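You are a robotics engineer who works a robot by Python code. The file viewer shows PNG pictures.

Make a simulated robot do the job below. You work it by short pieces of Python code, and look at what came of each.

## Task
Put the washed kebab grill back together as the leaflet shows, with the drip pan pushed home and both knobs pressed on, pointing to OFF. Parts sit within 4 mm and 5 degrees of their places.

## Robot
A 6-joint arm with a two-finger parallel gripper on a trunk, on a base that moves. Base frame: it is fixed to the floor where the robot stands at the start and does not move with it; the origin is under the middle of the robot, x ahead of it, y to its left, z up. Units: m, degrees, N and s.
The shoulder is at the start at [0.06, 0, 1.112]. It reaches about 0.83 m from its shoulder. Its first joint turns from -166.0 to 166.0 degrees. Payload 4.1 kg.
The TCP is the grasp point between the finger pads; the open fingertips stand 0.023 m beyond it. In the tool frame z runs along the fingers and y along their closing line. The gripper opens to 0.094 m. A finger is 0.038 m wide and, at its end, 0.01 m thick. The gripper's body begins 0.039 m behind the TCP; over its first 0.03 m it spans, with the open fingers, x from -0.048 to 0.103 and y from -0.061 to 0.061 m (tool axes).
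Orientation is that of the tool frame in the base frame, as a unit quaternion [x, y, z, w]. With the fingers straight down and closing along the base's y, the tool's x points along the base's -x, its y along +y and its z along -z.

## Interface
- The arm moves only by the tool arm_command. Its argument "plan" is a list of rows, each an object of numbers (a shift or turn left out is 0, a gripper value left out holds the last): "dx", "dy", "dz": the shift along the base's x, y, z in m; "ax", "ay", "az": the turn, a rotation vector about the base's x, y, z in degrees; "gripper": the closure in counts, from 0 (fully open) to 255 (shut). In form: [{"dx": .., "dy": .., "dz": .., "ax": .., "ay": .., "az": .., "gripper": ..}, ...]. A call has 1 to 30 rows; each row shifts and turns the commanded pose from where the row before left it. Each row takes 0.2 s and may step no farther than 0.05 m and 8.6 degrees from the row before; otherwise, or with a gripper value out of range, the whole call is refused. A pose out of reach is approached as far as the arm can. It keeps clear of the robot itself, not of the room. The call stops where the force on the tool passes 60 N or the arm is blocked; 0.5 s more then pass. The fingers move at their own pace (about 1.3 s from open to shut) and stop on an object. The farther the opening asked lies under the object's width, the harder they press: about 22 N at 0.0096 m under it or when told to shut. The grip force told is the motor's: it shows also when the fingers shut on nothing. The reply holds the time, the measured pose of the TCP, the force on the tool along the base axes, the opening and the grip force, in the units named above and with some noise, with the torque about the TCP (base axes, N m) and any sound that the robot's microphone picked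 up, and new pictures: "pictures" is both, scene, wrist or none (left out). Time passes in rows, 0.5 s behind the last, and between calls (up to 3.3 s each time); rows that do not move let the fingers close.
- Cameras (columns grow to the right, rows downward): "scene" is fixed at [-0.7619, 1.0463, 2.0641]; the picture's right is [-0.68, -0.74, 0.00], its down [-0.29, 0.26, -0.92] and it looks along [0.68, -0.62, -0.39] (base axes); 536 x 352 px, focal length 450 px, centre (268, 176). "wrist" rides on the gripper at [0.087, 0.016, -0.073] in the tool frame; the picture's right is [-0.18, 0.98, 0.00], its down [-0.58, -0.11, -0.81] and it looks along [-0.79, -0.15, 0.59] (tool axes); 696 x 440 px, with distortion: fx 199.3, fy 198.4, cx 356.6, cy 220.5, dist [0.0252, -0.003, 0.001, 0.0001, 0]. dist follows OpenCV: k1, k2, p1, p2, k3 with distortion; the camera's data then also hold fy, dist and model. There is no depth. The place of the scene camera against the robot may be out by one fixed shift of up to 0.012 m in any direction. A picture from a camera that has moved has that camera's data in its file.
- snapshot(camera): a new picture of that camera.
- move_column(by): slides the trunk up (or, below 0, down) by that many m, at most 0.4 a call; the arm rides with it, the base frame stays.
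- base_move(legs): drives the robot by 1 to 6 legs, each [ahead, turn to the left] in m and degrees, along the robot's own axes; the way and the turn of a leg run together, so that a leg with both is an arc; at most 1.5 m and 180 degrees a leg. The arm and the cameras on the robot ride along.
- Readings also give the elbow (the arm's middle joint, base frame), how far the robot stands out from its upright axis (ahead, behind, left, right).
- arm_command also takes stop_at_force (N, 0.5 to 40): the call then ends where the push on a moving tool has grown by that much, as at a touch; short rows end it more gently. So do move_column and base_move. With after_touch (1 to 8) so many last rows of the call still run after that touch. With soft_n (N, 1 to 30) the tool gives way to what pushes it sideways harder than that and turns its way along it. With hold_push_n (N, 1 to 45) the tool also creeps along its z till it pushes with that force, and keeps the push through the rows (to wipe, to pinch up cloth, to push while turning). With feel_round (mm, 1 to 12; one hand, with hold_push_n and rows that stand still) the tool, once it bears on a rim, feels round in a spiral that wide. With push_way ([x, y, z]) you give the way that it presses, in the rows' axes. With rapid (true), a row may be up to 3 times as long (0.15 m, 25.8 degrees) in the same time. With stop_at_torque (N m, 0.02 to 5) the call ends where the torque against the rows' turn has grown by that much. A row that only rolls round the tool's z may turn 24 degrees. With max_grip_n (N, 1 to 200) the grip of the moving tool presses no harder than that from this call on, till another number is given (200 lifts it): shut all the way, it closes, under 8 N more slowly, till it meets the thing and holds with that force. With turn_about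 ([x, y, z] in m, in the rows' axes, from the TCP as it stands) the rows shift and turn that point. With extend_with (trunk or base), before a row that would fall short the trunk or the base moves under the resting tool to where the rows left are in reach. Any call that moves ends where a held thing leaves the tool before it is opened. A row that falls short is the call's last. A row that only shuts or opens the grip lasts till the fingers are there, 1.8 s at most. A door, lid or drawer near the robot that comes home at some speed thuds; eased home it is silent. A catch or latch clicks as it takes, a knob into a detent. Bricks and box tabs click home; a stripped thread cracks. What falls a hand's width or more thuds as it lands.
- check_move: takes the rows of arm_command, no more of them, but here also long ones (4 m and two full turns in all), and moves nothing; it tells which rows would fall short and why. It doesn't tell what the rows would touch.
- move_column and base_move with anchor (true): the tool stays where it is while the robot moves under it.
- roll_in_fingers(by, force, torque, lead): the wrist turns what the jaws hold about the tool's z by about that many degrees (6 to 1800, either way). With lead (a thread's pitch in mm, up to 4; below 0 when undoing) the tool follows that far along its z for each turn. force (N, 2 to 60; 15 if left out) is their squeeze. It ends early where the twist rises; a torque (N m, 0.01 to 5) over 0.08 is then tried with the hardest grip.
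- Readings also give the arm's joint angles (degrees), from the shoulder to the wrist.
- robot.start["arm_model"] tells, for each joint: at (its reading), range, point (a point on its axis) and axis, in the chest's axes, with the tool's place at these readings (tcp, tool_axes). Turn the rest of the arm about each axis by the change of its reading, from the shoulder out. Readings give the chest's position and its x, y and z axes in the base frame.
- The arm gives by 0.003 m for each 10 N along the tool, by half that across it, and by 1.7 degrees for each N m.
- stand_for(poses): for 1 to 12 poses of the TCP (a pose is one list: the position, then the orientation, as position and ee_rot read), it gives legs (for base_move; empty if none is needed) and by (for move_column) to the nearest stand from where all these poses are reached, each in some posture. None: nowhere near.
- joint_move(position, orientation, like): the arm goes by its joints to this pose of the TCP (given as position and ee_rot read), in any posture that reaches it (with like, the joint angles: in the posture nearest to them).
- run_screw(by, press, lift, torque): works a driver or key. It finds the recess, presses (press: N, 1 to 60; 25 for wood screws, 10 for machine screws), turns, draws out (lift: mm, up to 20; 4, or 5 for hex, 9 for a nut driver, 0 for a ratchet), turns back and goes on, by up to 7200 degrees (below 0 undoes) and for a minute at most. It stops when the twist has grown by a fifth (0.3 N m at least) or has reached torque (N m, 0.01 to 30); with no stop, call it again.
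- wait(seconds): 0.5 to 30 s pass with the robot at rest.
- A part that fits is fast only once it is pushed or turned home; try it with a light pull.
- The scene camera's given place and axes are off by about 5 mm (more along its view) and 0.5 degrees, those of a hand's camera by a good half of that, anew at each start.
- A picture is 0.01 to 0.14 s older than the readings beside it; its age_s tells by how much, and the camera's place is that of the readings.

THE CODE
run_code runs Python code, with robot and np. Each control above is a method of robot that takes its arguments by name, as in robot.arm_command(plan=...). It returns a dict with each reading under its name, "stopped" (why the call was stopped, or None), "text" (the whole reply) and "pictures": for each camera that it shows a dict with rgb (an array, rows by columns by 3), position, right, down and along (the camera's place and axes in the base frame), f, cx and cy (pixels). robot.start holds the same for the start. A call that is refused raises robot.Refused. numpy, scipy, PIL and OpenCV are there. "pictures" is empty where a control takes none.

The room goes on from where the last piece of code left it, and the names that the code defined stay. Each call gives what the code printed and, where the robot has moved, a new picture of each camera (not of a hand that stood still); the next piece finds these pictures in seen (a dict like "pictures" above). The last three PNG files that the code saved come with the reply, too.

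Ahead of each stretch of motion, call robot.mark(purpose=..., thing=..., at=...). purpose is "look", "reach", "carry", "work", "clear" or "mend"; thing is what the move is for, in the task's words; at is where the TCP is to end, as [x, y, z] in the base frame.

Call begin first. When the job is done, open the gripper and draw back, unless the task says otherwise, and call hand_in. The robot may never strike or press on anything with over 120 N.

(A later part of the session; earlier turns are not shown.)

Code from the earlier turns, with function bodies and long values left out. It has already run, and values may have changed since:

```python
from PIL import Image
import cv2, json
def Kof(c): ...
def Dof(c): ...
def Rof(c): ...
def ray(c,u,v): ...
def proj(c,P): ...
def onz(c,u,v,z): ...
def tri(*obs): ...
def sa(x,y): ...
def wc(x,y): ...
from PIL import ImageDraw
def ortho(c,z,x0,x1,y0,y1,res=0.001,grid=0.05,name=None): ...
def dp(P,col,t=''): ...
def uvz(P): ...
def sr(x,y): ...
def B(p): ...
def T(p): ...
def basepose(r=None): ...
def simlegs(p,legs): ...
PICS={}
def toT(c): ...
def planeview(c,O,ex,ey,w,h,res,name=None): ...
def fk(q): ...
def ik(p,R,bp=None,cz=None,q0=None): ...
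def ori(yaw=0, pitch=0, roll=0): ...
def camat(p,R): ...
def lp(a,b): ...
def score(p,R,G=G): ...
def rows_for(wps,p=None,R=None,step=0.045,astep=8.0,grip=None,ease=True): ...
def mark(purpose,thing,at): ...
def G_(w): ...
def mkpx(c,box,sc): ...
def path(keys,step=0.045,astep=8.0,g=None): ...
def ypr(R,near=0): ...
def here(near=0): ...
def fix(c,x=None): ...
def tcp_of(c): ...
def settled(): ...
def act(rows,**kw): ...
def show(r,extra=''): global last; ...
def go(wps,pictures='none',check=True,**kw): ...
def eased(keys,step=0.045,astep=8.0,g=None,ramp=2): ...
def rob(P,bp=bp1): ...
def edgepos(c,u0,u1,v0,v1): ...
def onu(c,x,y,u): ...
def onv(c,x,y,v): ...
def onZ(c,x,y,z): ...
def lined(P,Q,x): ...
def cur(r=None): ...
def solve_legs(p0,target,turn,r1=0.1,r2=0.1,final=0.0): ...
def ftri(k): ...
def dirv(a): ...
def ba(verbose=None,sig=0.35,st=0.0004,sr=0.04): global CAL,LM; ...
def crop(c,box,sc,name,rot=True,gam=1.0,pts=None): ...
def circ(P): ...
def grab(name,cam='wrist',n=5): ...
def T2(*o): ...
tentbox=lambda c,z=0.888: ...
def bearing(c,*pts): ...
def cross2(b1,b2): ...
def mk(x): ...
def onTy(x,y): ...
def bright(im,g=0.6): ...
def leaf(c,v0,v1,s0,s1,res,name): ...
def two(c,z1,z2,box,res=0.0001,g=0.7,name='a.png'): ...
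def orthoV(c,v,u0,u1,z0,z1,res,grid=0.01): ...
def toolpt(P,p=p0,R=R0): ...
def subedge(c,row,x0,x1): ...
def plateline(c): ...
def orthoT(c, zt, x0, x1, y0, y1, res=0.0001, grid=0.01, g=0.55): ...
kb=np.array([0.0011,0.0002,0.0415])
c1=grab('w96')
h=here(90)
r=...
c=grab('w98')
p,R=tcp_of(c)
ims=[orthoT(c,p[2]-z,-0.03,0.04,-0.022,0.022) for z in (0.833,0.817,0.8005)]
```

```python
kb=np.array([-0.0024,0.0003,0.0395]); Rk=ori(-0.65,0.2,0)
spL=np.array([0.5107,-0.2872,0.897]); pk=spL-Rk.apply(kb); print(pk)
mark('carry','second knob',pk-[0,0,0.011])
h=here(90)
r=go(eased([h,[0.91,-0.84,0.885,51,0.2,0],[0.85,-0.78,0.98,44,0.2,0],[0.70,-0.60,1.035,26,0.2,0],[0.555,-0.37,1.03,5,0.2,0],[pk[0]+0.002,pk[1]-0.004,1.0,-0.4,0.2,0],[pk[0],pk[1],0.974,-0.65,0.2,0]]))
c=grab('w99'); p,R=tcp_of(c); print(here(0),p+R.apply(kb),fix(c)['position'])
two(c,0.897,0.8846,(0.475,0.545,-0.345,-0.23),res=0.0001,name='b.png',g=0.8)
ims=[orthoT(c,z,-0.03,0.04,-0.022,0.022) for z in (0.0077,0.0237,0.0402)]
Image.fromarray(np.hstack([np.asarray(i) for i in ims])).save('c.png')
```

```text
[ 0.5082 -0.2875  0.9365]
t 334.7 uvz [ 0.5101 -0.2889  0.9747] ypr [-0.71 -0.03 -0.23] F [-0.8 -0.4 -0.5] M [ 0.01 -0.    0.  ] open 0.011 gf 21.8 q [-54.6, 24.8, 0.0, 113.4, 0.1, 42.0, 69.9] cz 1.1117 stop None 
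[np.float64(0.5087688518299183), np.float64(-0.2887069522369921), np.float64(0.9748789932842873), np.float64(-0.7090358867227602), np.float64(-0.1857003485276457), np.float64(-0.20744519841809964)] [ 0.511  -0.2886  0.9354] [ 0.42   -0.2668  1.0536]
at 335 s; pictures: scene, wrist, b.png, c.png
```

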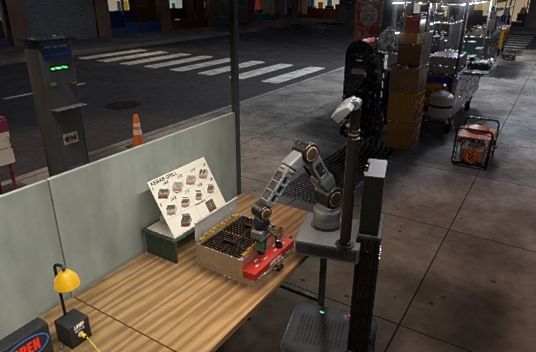

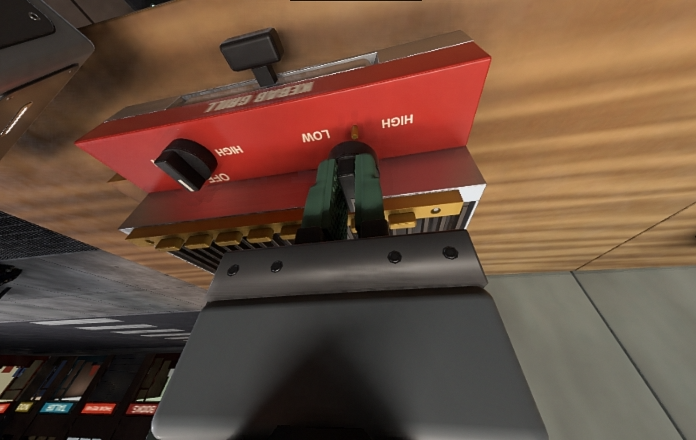

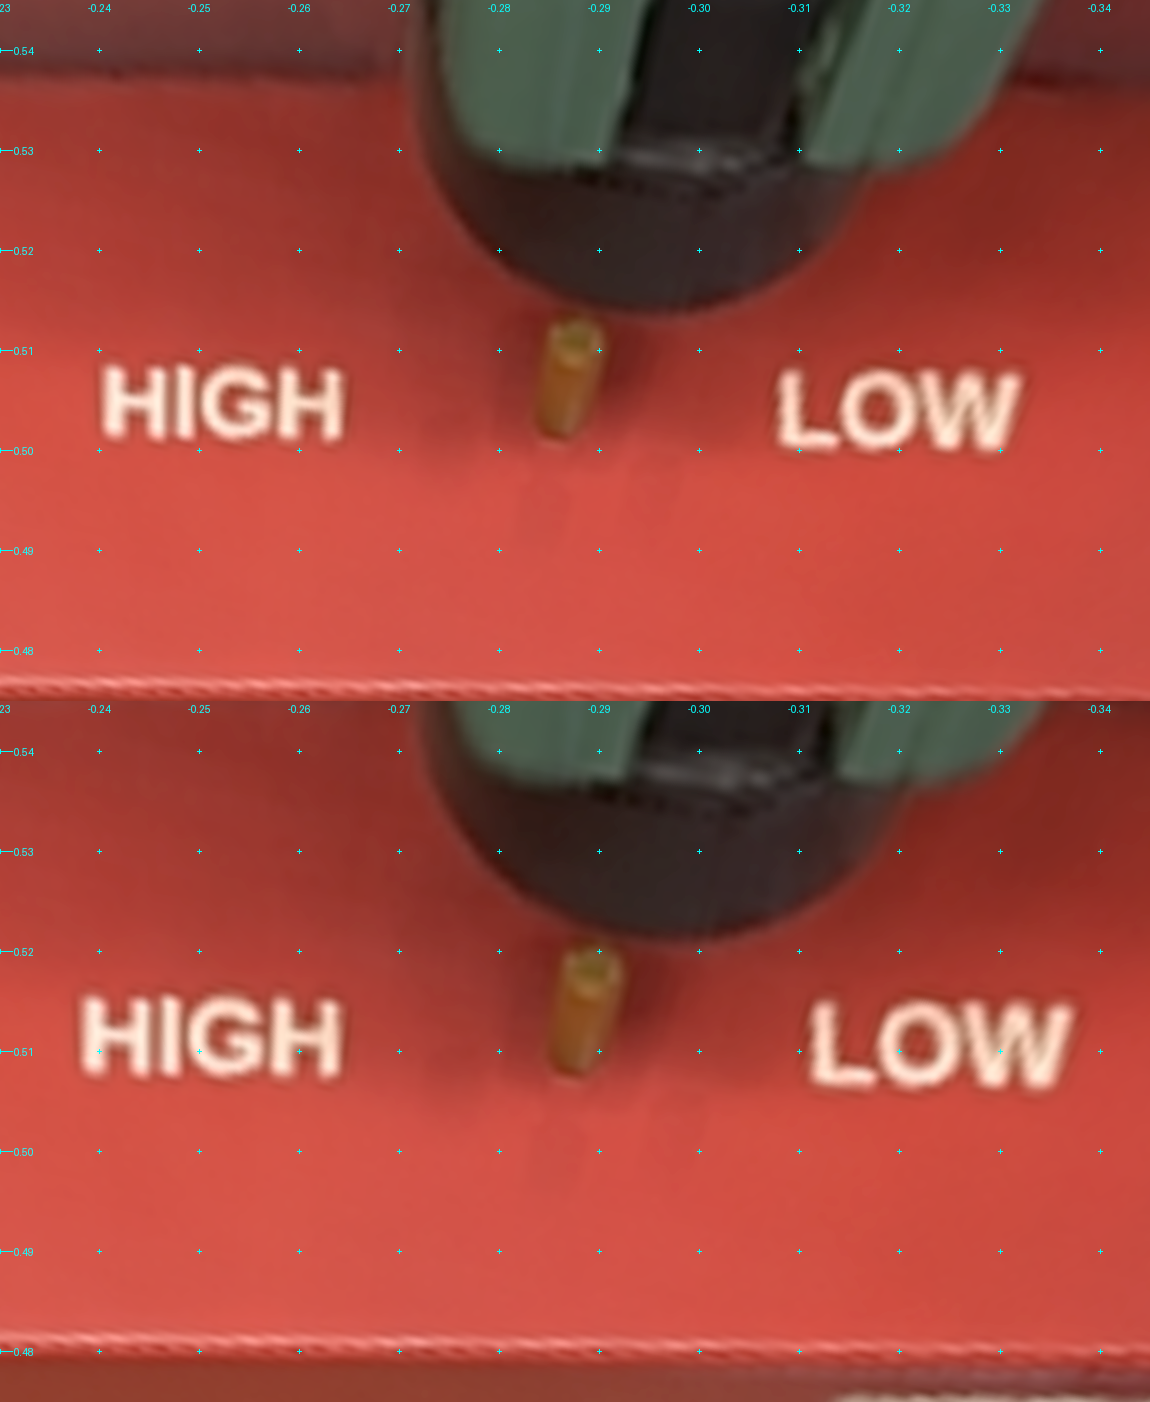

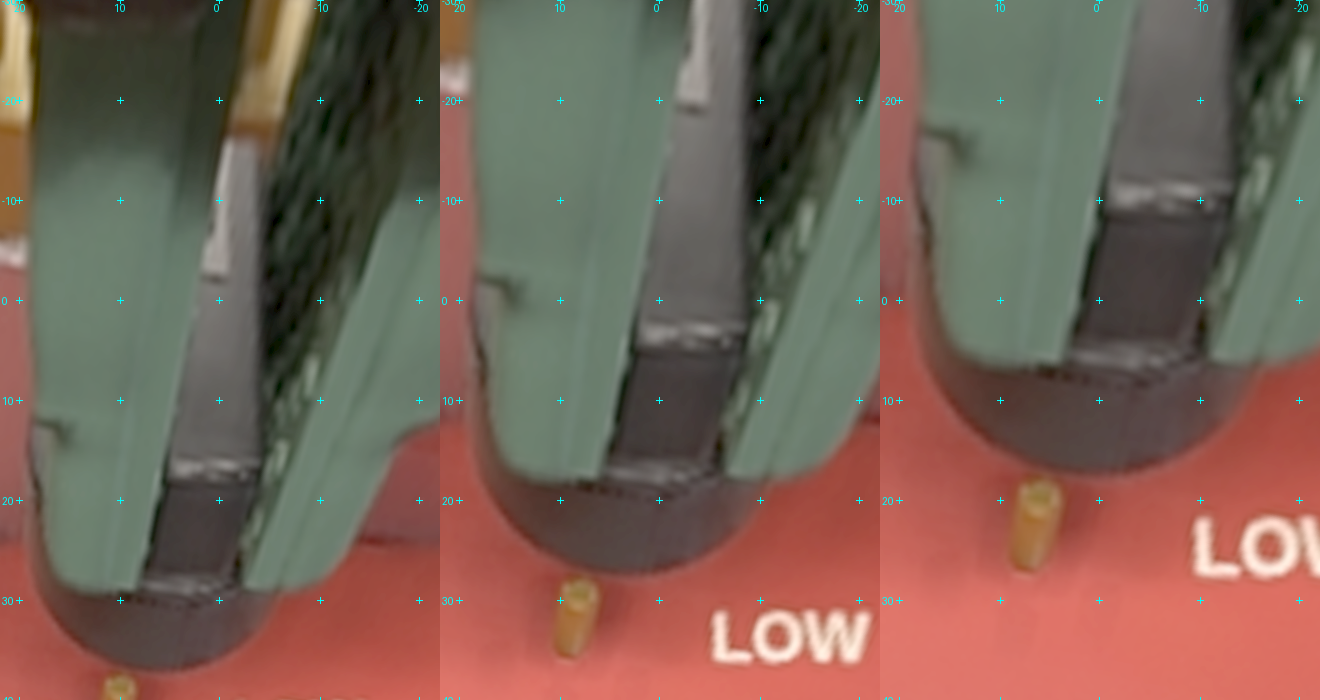

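```python
r=act([dict(u=-0.0002,v=0.0008,z=-0.013,rot=[0.3,-0.3,0]),dict(z=-0.013),dict(z=-0.008)])
c=grab('w100'); p,R=tcp_of(c); print(here(0),p+R.apply(kb))
ims=[bright(ortho(fix(PICS[k]),0.8846,0.475,0.53,-0.345,-0.23,0.0001,0.01),0.8) for k in ('w99','w100')]
Image.fromarray(np.vstack([np.asarray(i) for i in ims])).save('a.png')
```

```text
t 335.8 uvz [ 0.5078 -0.2876  0.942 ] ypr [-0.71  0.24  0.08] F [ 0.  -0.3 -1.1] M [-0.02  0.01  0.02] open 0.011 gf 22.0 q [-54.9, 29.3, 0.0, 113.9, -0.4, 36.7, 70.5] cz 1.1117 stop None 
[np.float64(0.5085694340377118), np.float64(-0.2868359835246358), np.float64(0.9414034626389846), np.float64(-0.7102509318056051), np.float64(0.22283338186956267), np.float64(0.12293818143341644)] [ 0.5111 -0.2865  0.9019]
at 336 s; pictures: scene, wrist, a.png
```

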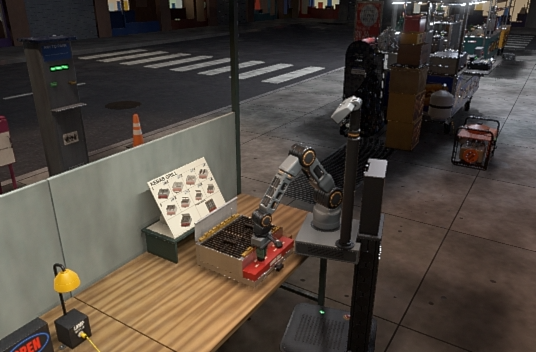

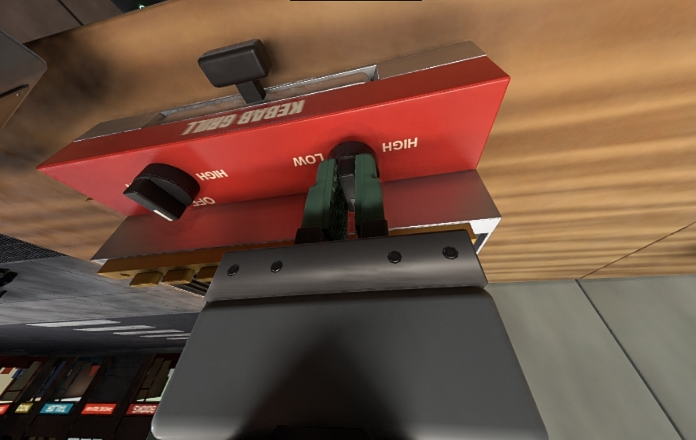

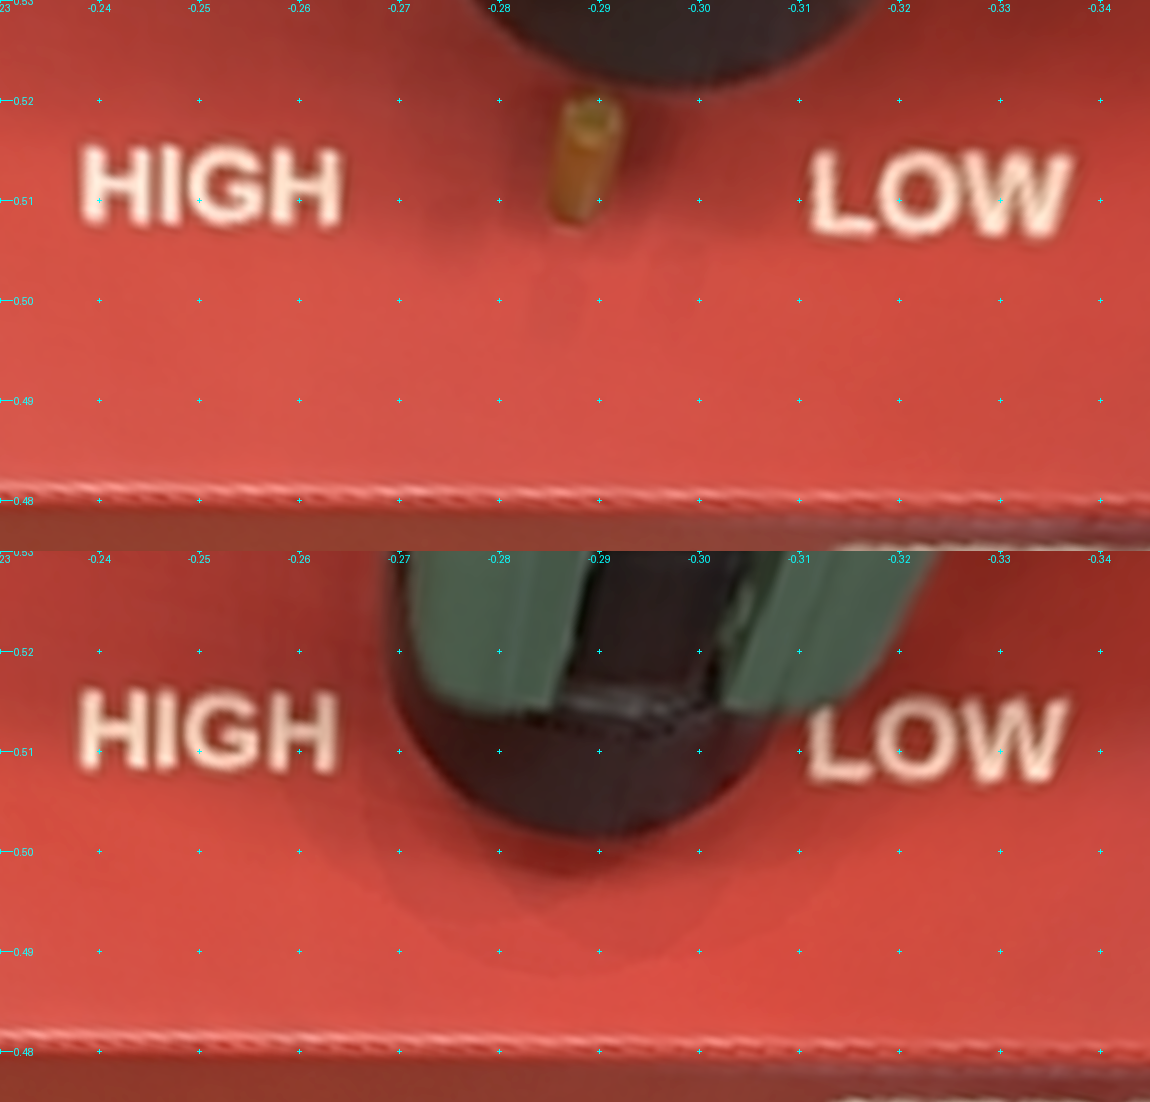

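```python
mark('work','second knob',[0.509,-0.2875,0.926])
r=act([dict(u=0.0003,v=-0.0007,z=-0.002)]+[dict(z=-0.002)]*9,stop_at_force=12)
c=grab('w101'); p,R=tcp_of(c); print(here(0),p+R.apply(kb))
```

```text
t 338.4 uvz [ 0.5086 -0.2868  0.9269] ypr [-0.71  0.13  0.1 ] F [-3.1 -0.7  1.2] M [ 0.    0.01 -0.01] open 0.011 gf 21.7 q [-54.9, 31.2, 0.0, 113.9, -0.4, 34.9, 70.4] cz 1.1115 stop stopped in row 10: the force on the tool changed by as much as was asked; the commanded po 
   >> heard: snap
[np.float64(0.5069443460894575), np.float64(-0.28755972961533505), np.float64(0.9271430359179117), np.float64(-0.6400779363665641), np.float64(0.19204413736701598), np.float64(0.17018152621152205)] [ 0.5095 -0.2872  0.8877]
at 338 s; pictures: scene, wrist
```

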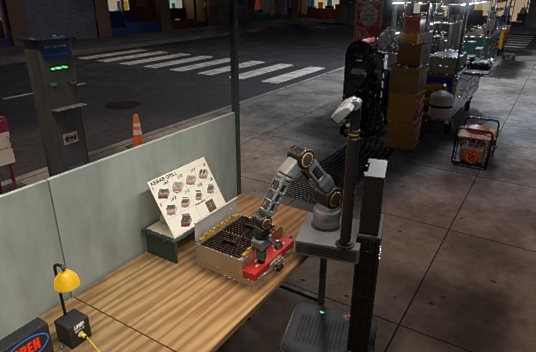

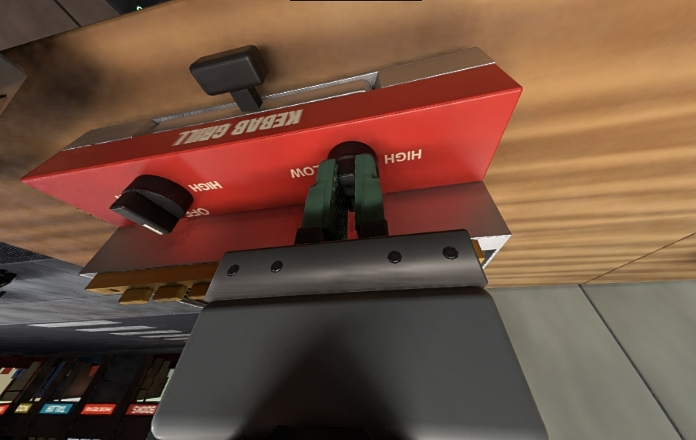

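```python
z0=here(0)[2]
r=act([dict(z=0.0016),dict(),dict()])
z1=here(0)[2]; print('rise',z1-z0)
if abs(z1-z0)<0.0005:
    mark('clear','second knob',[0.52,-0.33,1.16])
    r=act([dict(z=-0.001,u=-0.0004,g=G_(0.034))])
    h=here(0)
    r=go(eased([h,[h[0],h[1],0.96,-0.7,0,0],[0.508,-0.29,0.995,-0.7,0,0]],step=0.035))
    c1=grab('w102')
    r=go(eased([here(0),[0.512,-0.305,1.08,-0.7,4,0],[0.52,-0.33,1.16,-0.7,8,0]],g=0))
    c=grab('w103')
    crop(c,(0,0,696,440),1.6,'a.png',gam=0.85)
    two(c1,0.9167,0.8846,(0.48,0.545,-0.345,-0.23),res=0.0001,name='b.png',g=0.7)
    bright(ortho(fix(c),0.935,0.46,0.88,-0.60,-0.14,0.0004,0.02),0.7).save('c.png')
```

```text
t 339.1 uvz [ 0.5087 -0.2868  0.927 ] ypr [-0.71  0.13  0.1 ] F [-3.6  0.2 -4.6] M [ 0.02  0.01 -0.04] open 0.011 gf 21.5 q [-54.8, 31.1, 0.0, 114.0, -0.3, 34.8, 70.4] cz 1.1116 stop None 
   >> mean force: [-3.95, 0.03, -3.98]
rise 6.490990501506477e-05
t 339.9 uvz [ 0.5105 -0.2871  0.9285] ypr [-0.71  0.13  0.1 ] F [0.4 1.1 0.2] M [ 0.01 -0.    0.01] open 0.0341 gf 0.1 q [-54.7, 31.0, 0.0, 113.9, -0.3, 34.9, 70.2] cz 1.1117 stop None 
t 341.1 uvz [ 0.5072 -0.2892  0.9958] ypr [-0.71  0.13  0.1 ] F [-0.4  0.6  1.1] M [-0.   -0.01 -0.02] open 0.0341 gf 0.1 q [-54.9, 22.1, 0.0, 113.3, -0.3, 44.5, 70.3] cz 1.1117 stop None 
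t 342.7 uvz [ 0.5227 -0.3286  1.1606] ypr [-0.56  7.62 -0.11] F [ 0.   0.  -0.7] M [ 0.05 -0.   -0.03] open 0.0939 gf 0.1 q [-54.1, 1.8, 0.0, 109.3, -7.9, 66.6, 72.3] cz 1.1117 stop None
at 343 s; pictures: scene, wrist, a.png, b.png, c.png
```

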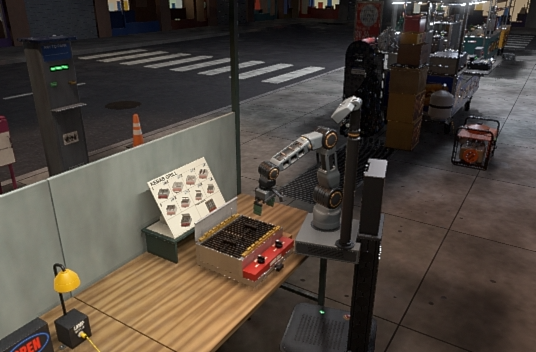

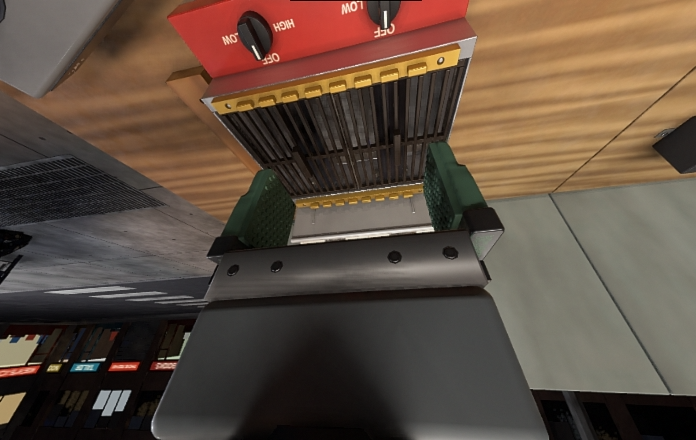

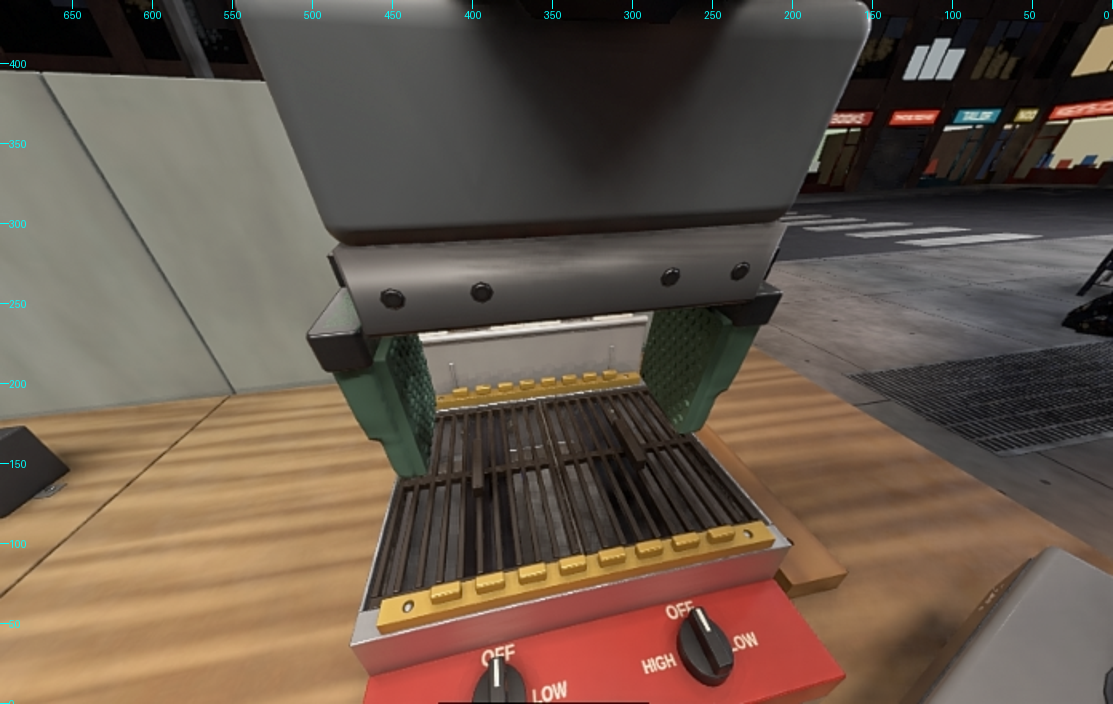

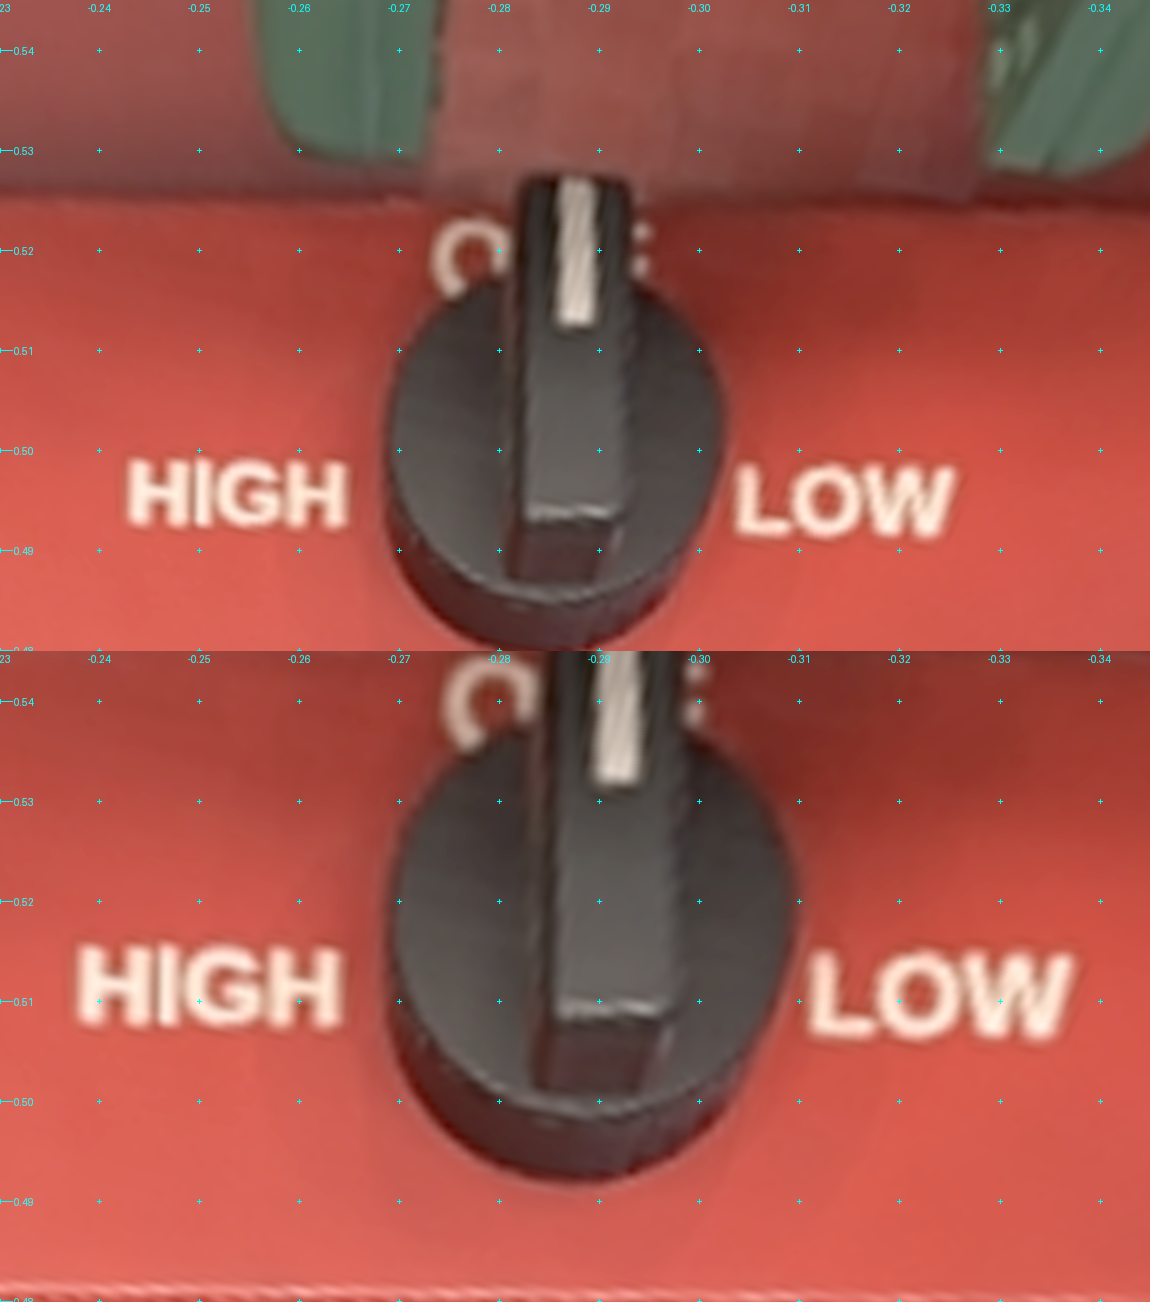

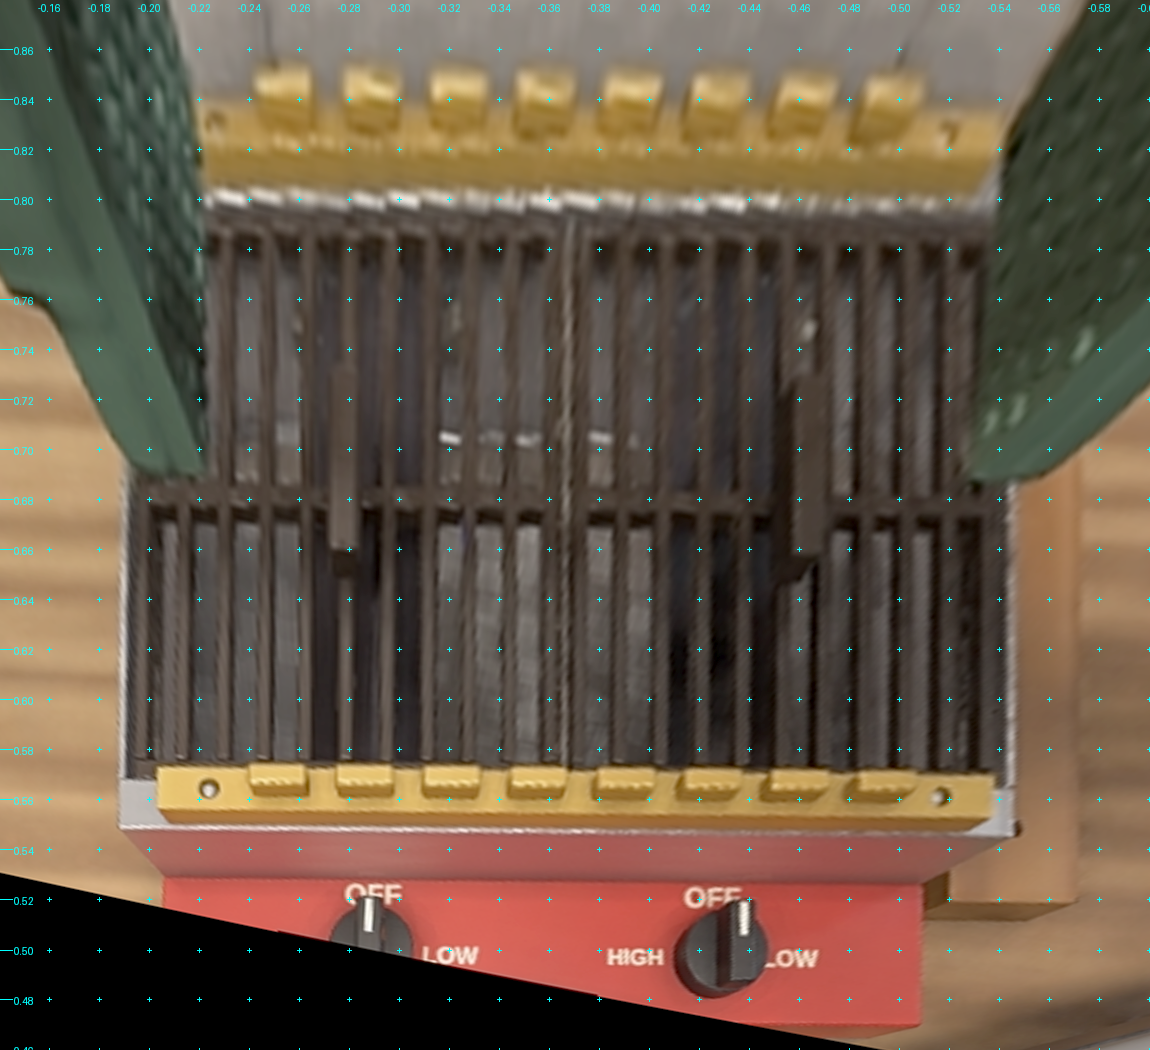

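```python
c=PICS['w103']; print(fix(c)['position'])
def orthoU(c,u,v0,v1,z0,z1,res,grid=0.02):
    vs=np.arange(v1,v0,-res); zs=np.arange(z1,z0,-res)
    Z,V=np.meshgrid(zs,vs,indexing='ij')
    P=np.c_[u+(V.ravel()+0.37)*0.0113,V.ravel(),Z.ravel()]
    cc=fix(c); uv=proj(cc,P).astype(np.float32); uv[((P-cc['position'])@np.array(cc['along']))<0.01]=-10
    im=bright(Image.fromarray(cv2.remap(c['rgb'],uv[:,0].reshape(V.shape),uv[:,1].reshape(V.shape),cv2.INTER_CUBIC)),0.85); d=ImageDraw.Draw(im)
    for z in np.arange(np.ceil(z0/grid)*grid,z1,grid):
        r_=(z1-z)/res; d.text((2,r_-5),'%.2f'%z,fill=(0,255,255))
        for v in np.arange(np.ceil(v0/grid)*grid,v1,grid):
            x=(v1-v)/res; d.line([(x-2,r_),(x+2,r_)],fill=(0,255,255)); d.line([(x,r_-2),(x,r_+2)],fill=(0,255,255))
    for v in np.arange(np.ceil(v0/grid)*grid,v1,grid): d.text(((v1-v)/res-12,2),'%.2f'%v,fill=(0,255,255))
    return im
ims=[orthoU(PICS[k],0.831,-0.57,-0.17,0.92,1.06,0.00035) for k in ('w103','w96')]
Image.fromarray(np.vstack([np.asarray(i) for i in ims])).save('a.png')
crop(PICS['w101'],(10,20,540,230),2.2,'b.png',gam=0.8)
s1=PICS['s86']; s2=grab('s104','scene')
A=np.hstack([cv2.resize(x['rgb'][185:285,185:300],None,fx=5.5,fy=5.5,interpolation=cv2.INTER_CUBIC) for x in (s1,s2)]); Image.fromarray(A).save('c.png')
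```

```text
[ 0.4229 -0.3064  1.2243]
at 343 s; pictures: a.png, b.png, c.png
```

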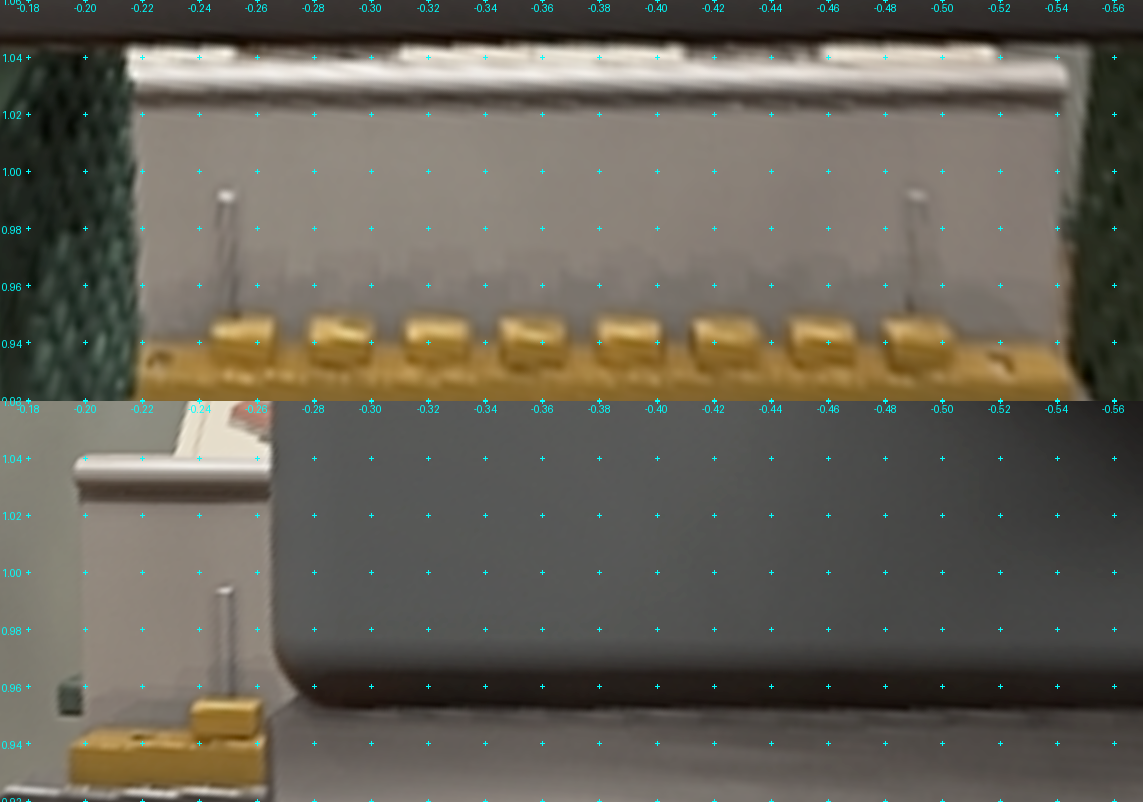

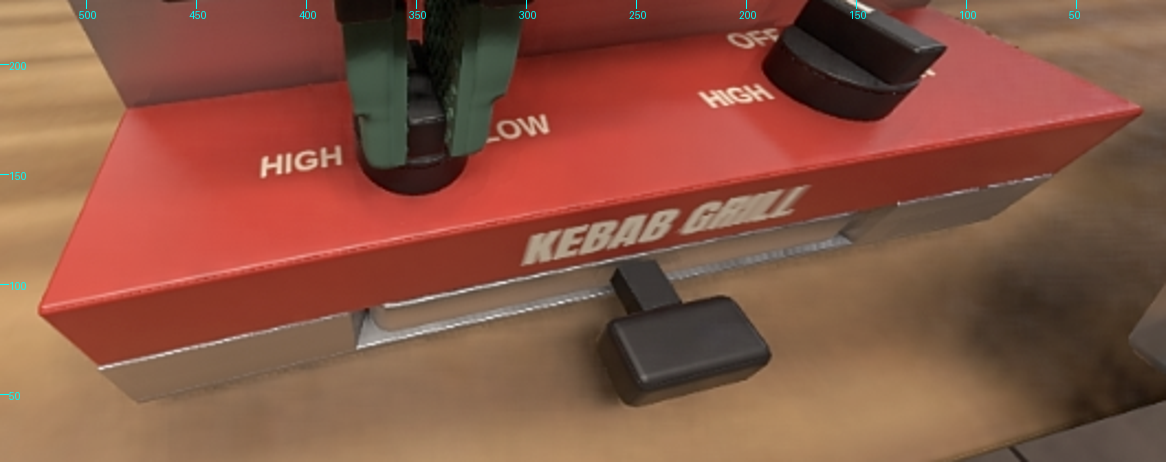

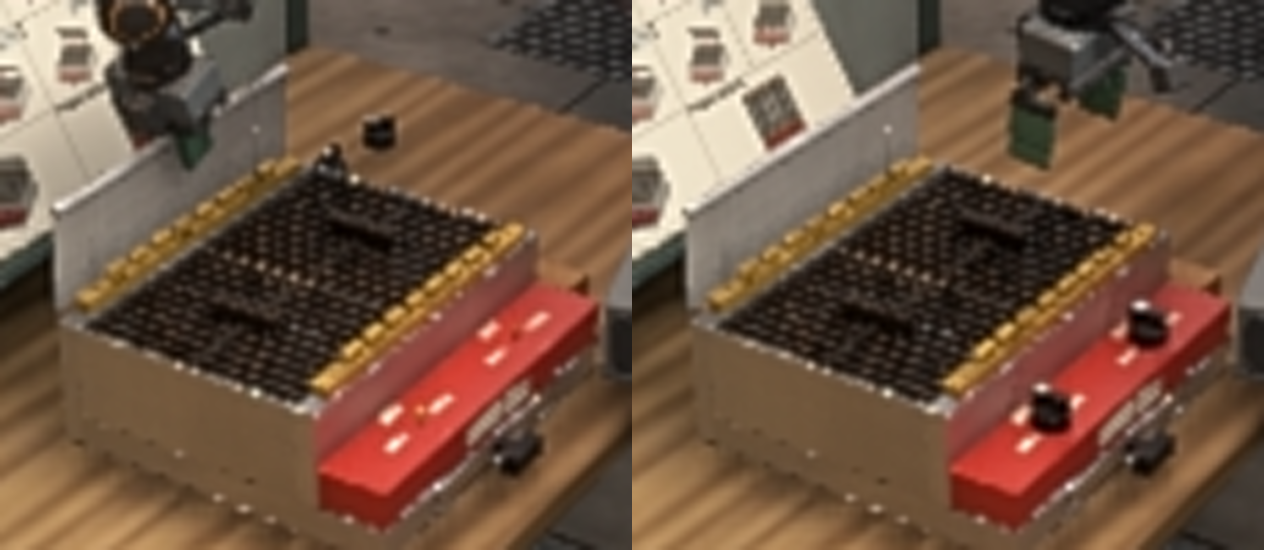

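Request:
hand_in()

```text
Handed in.
```

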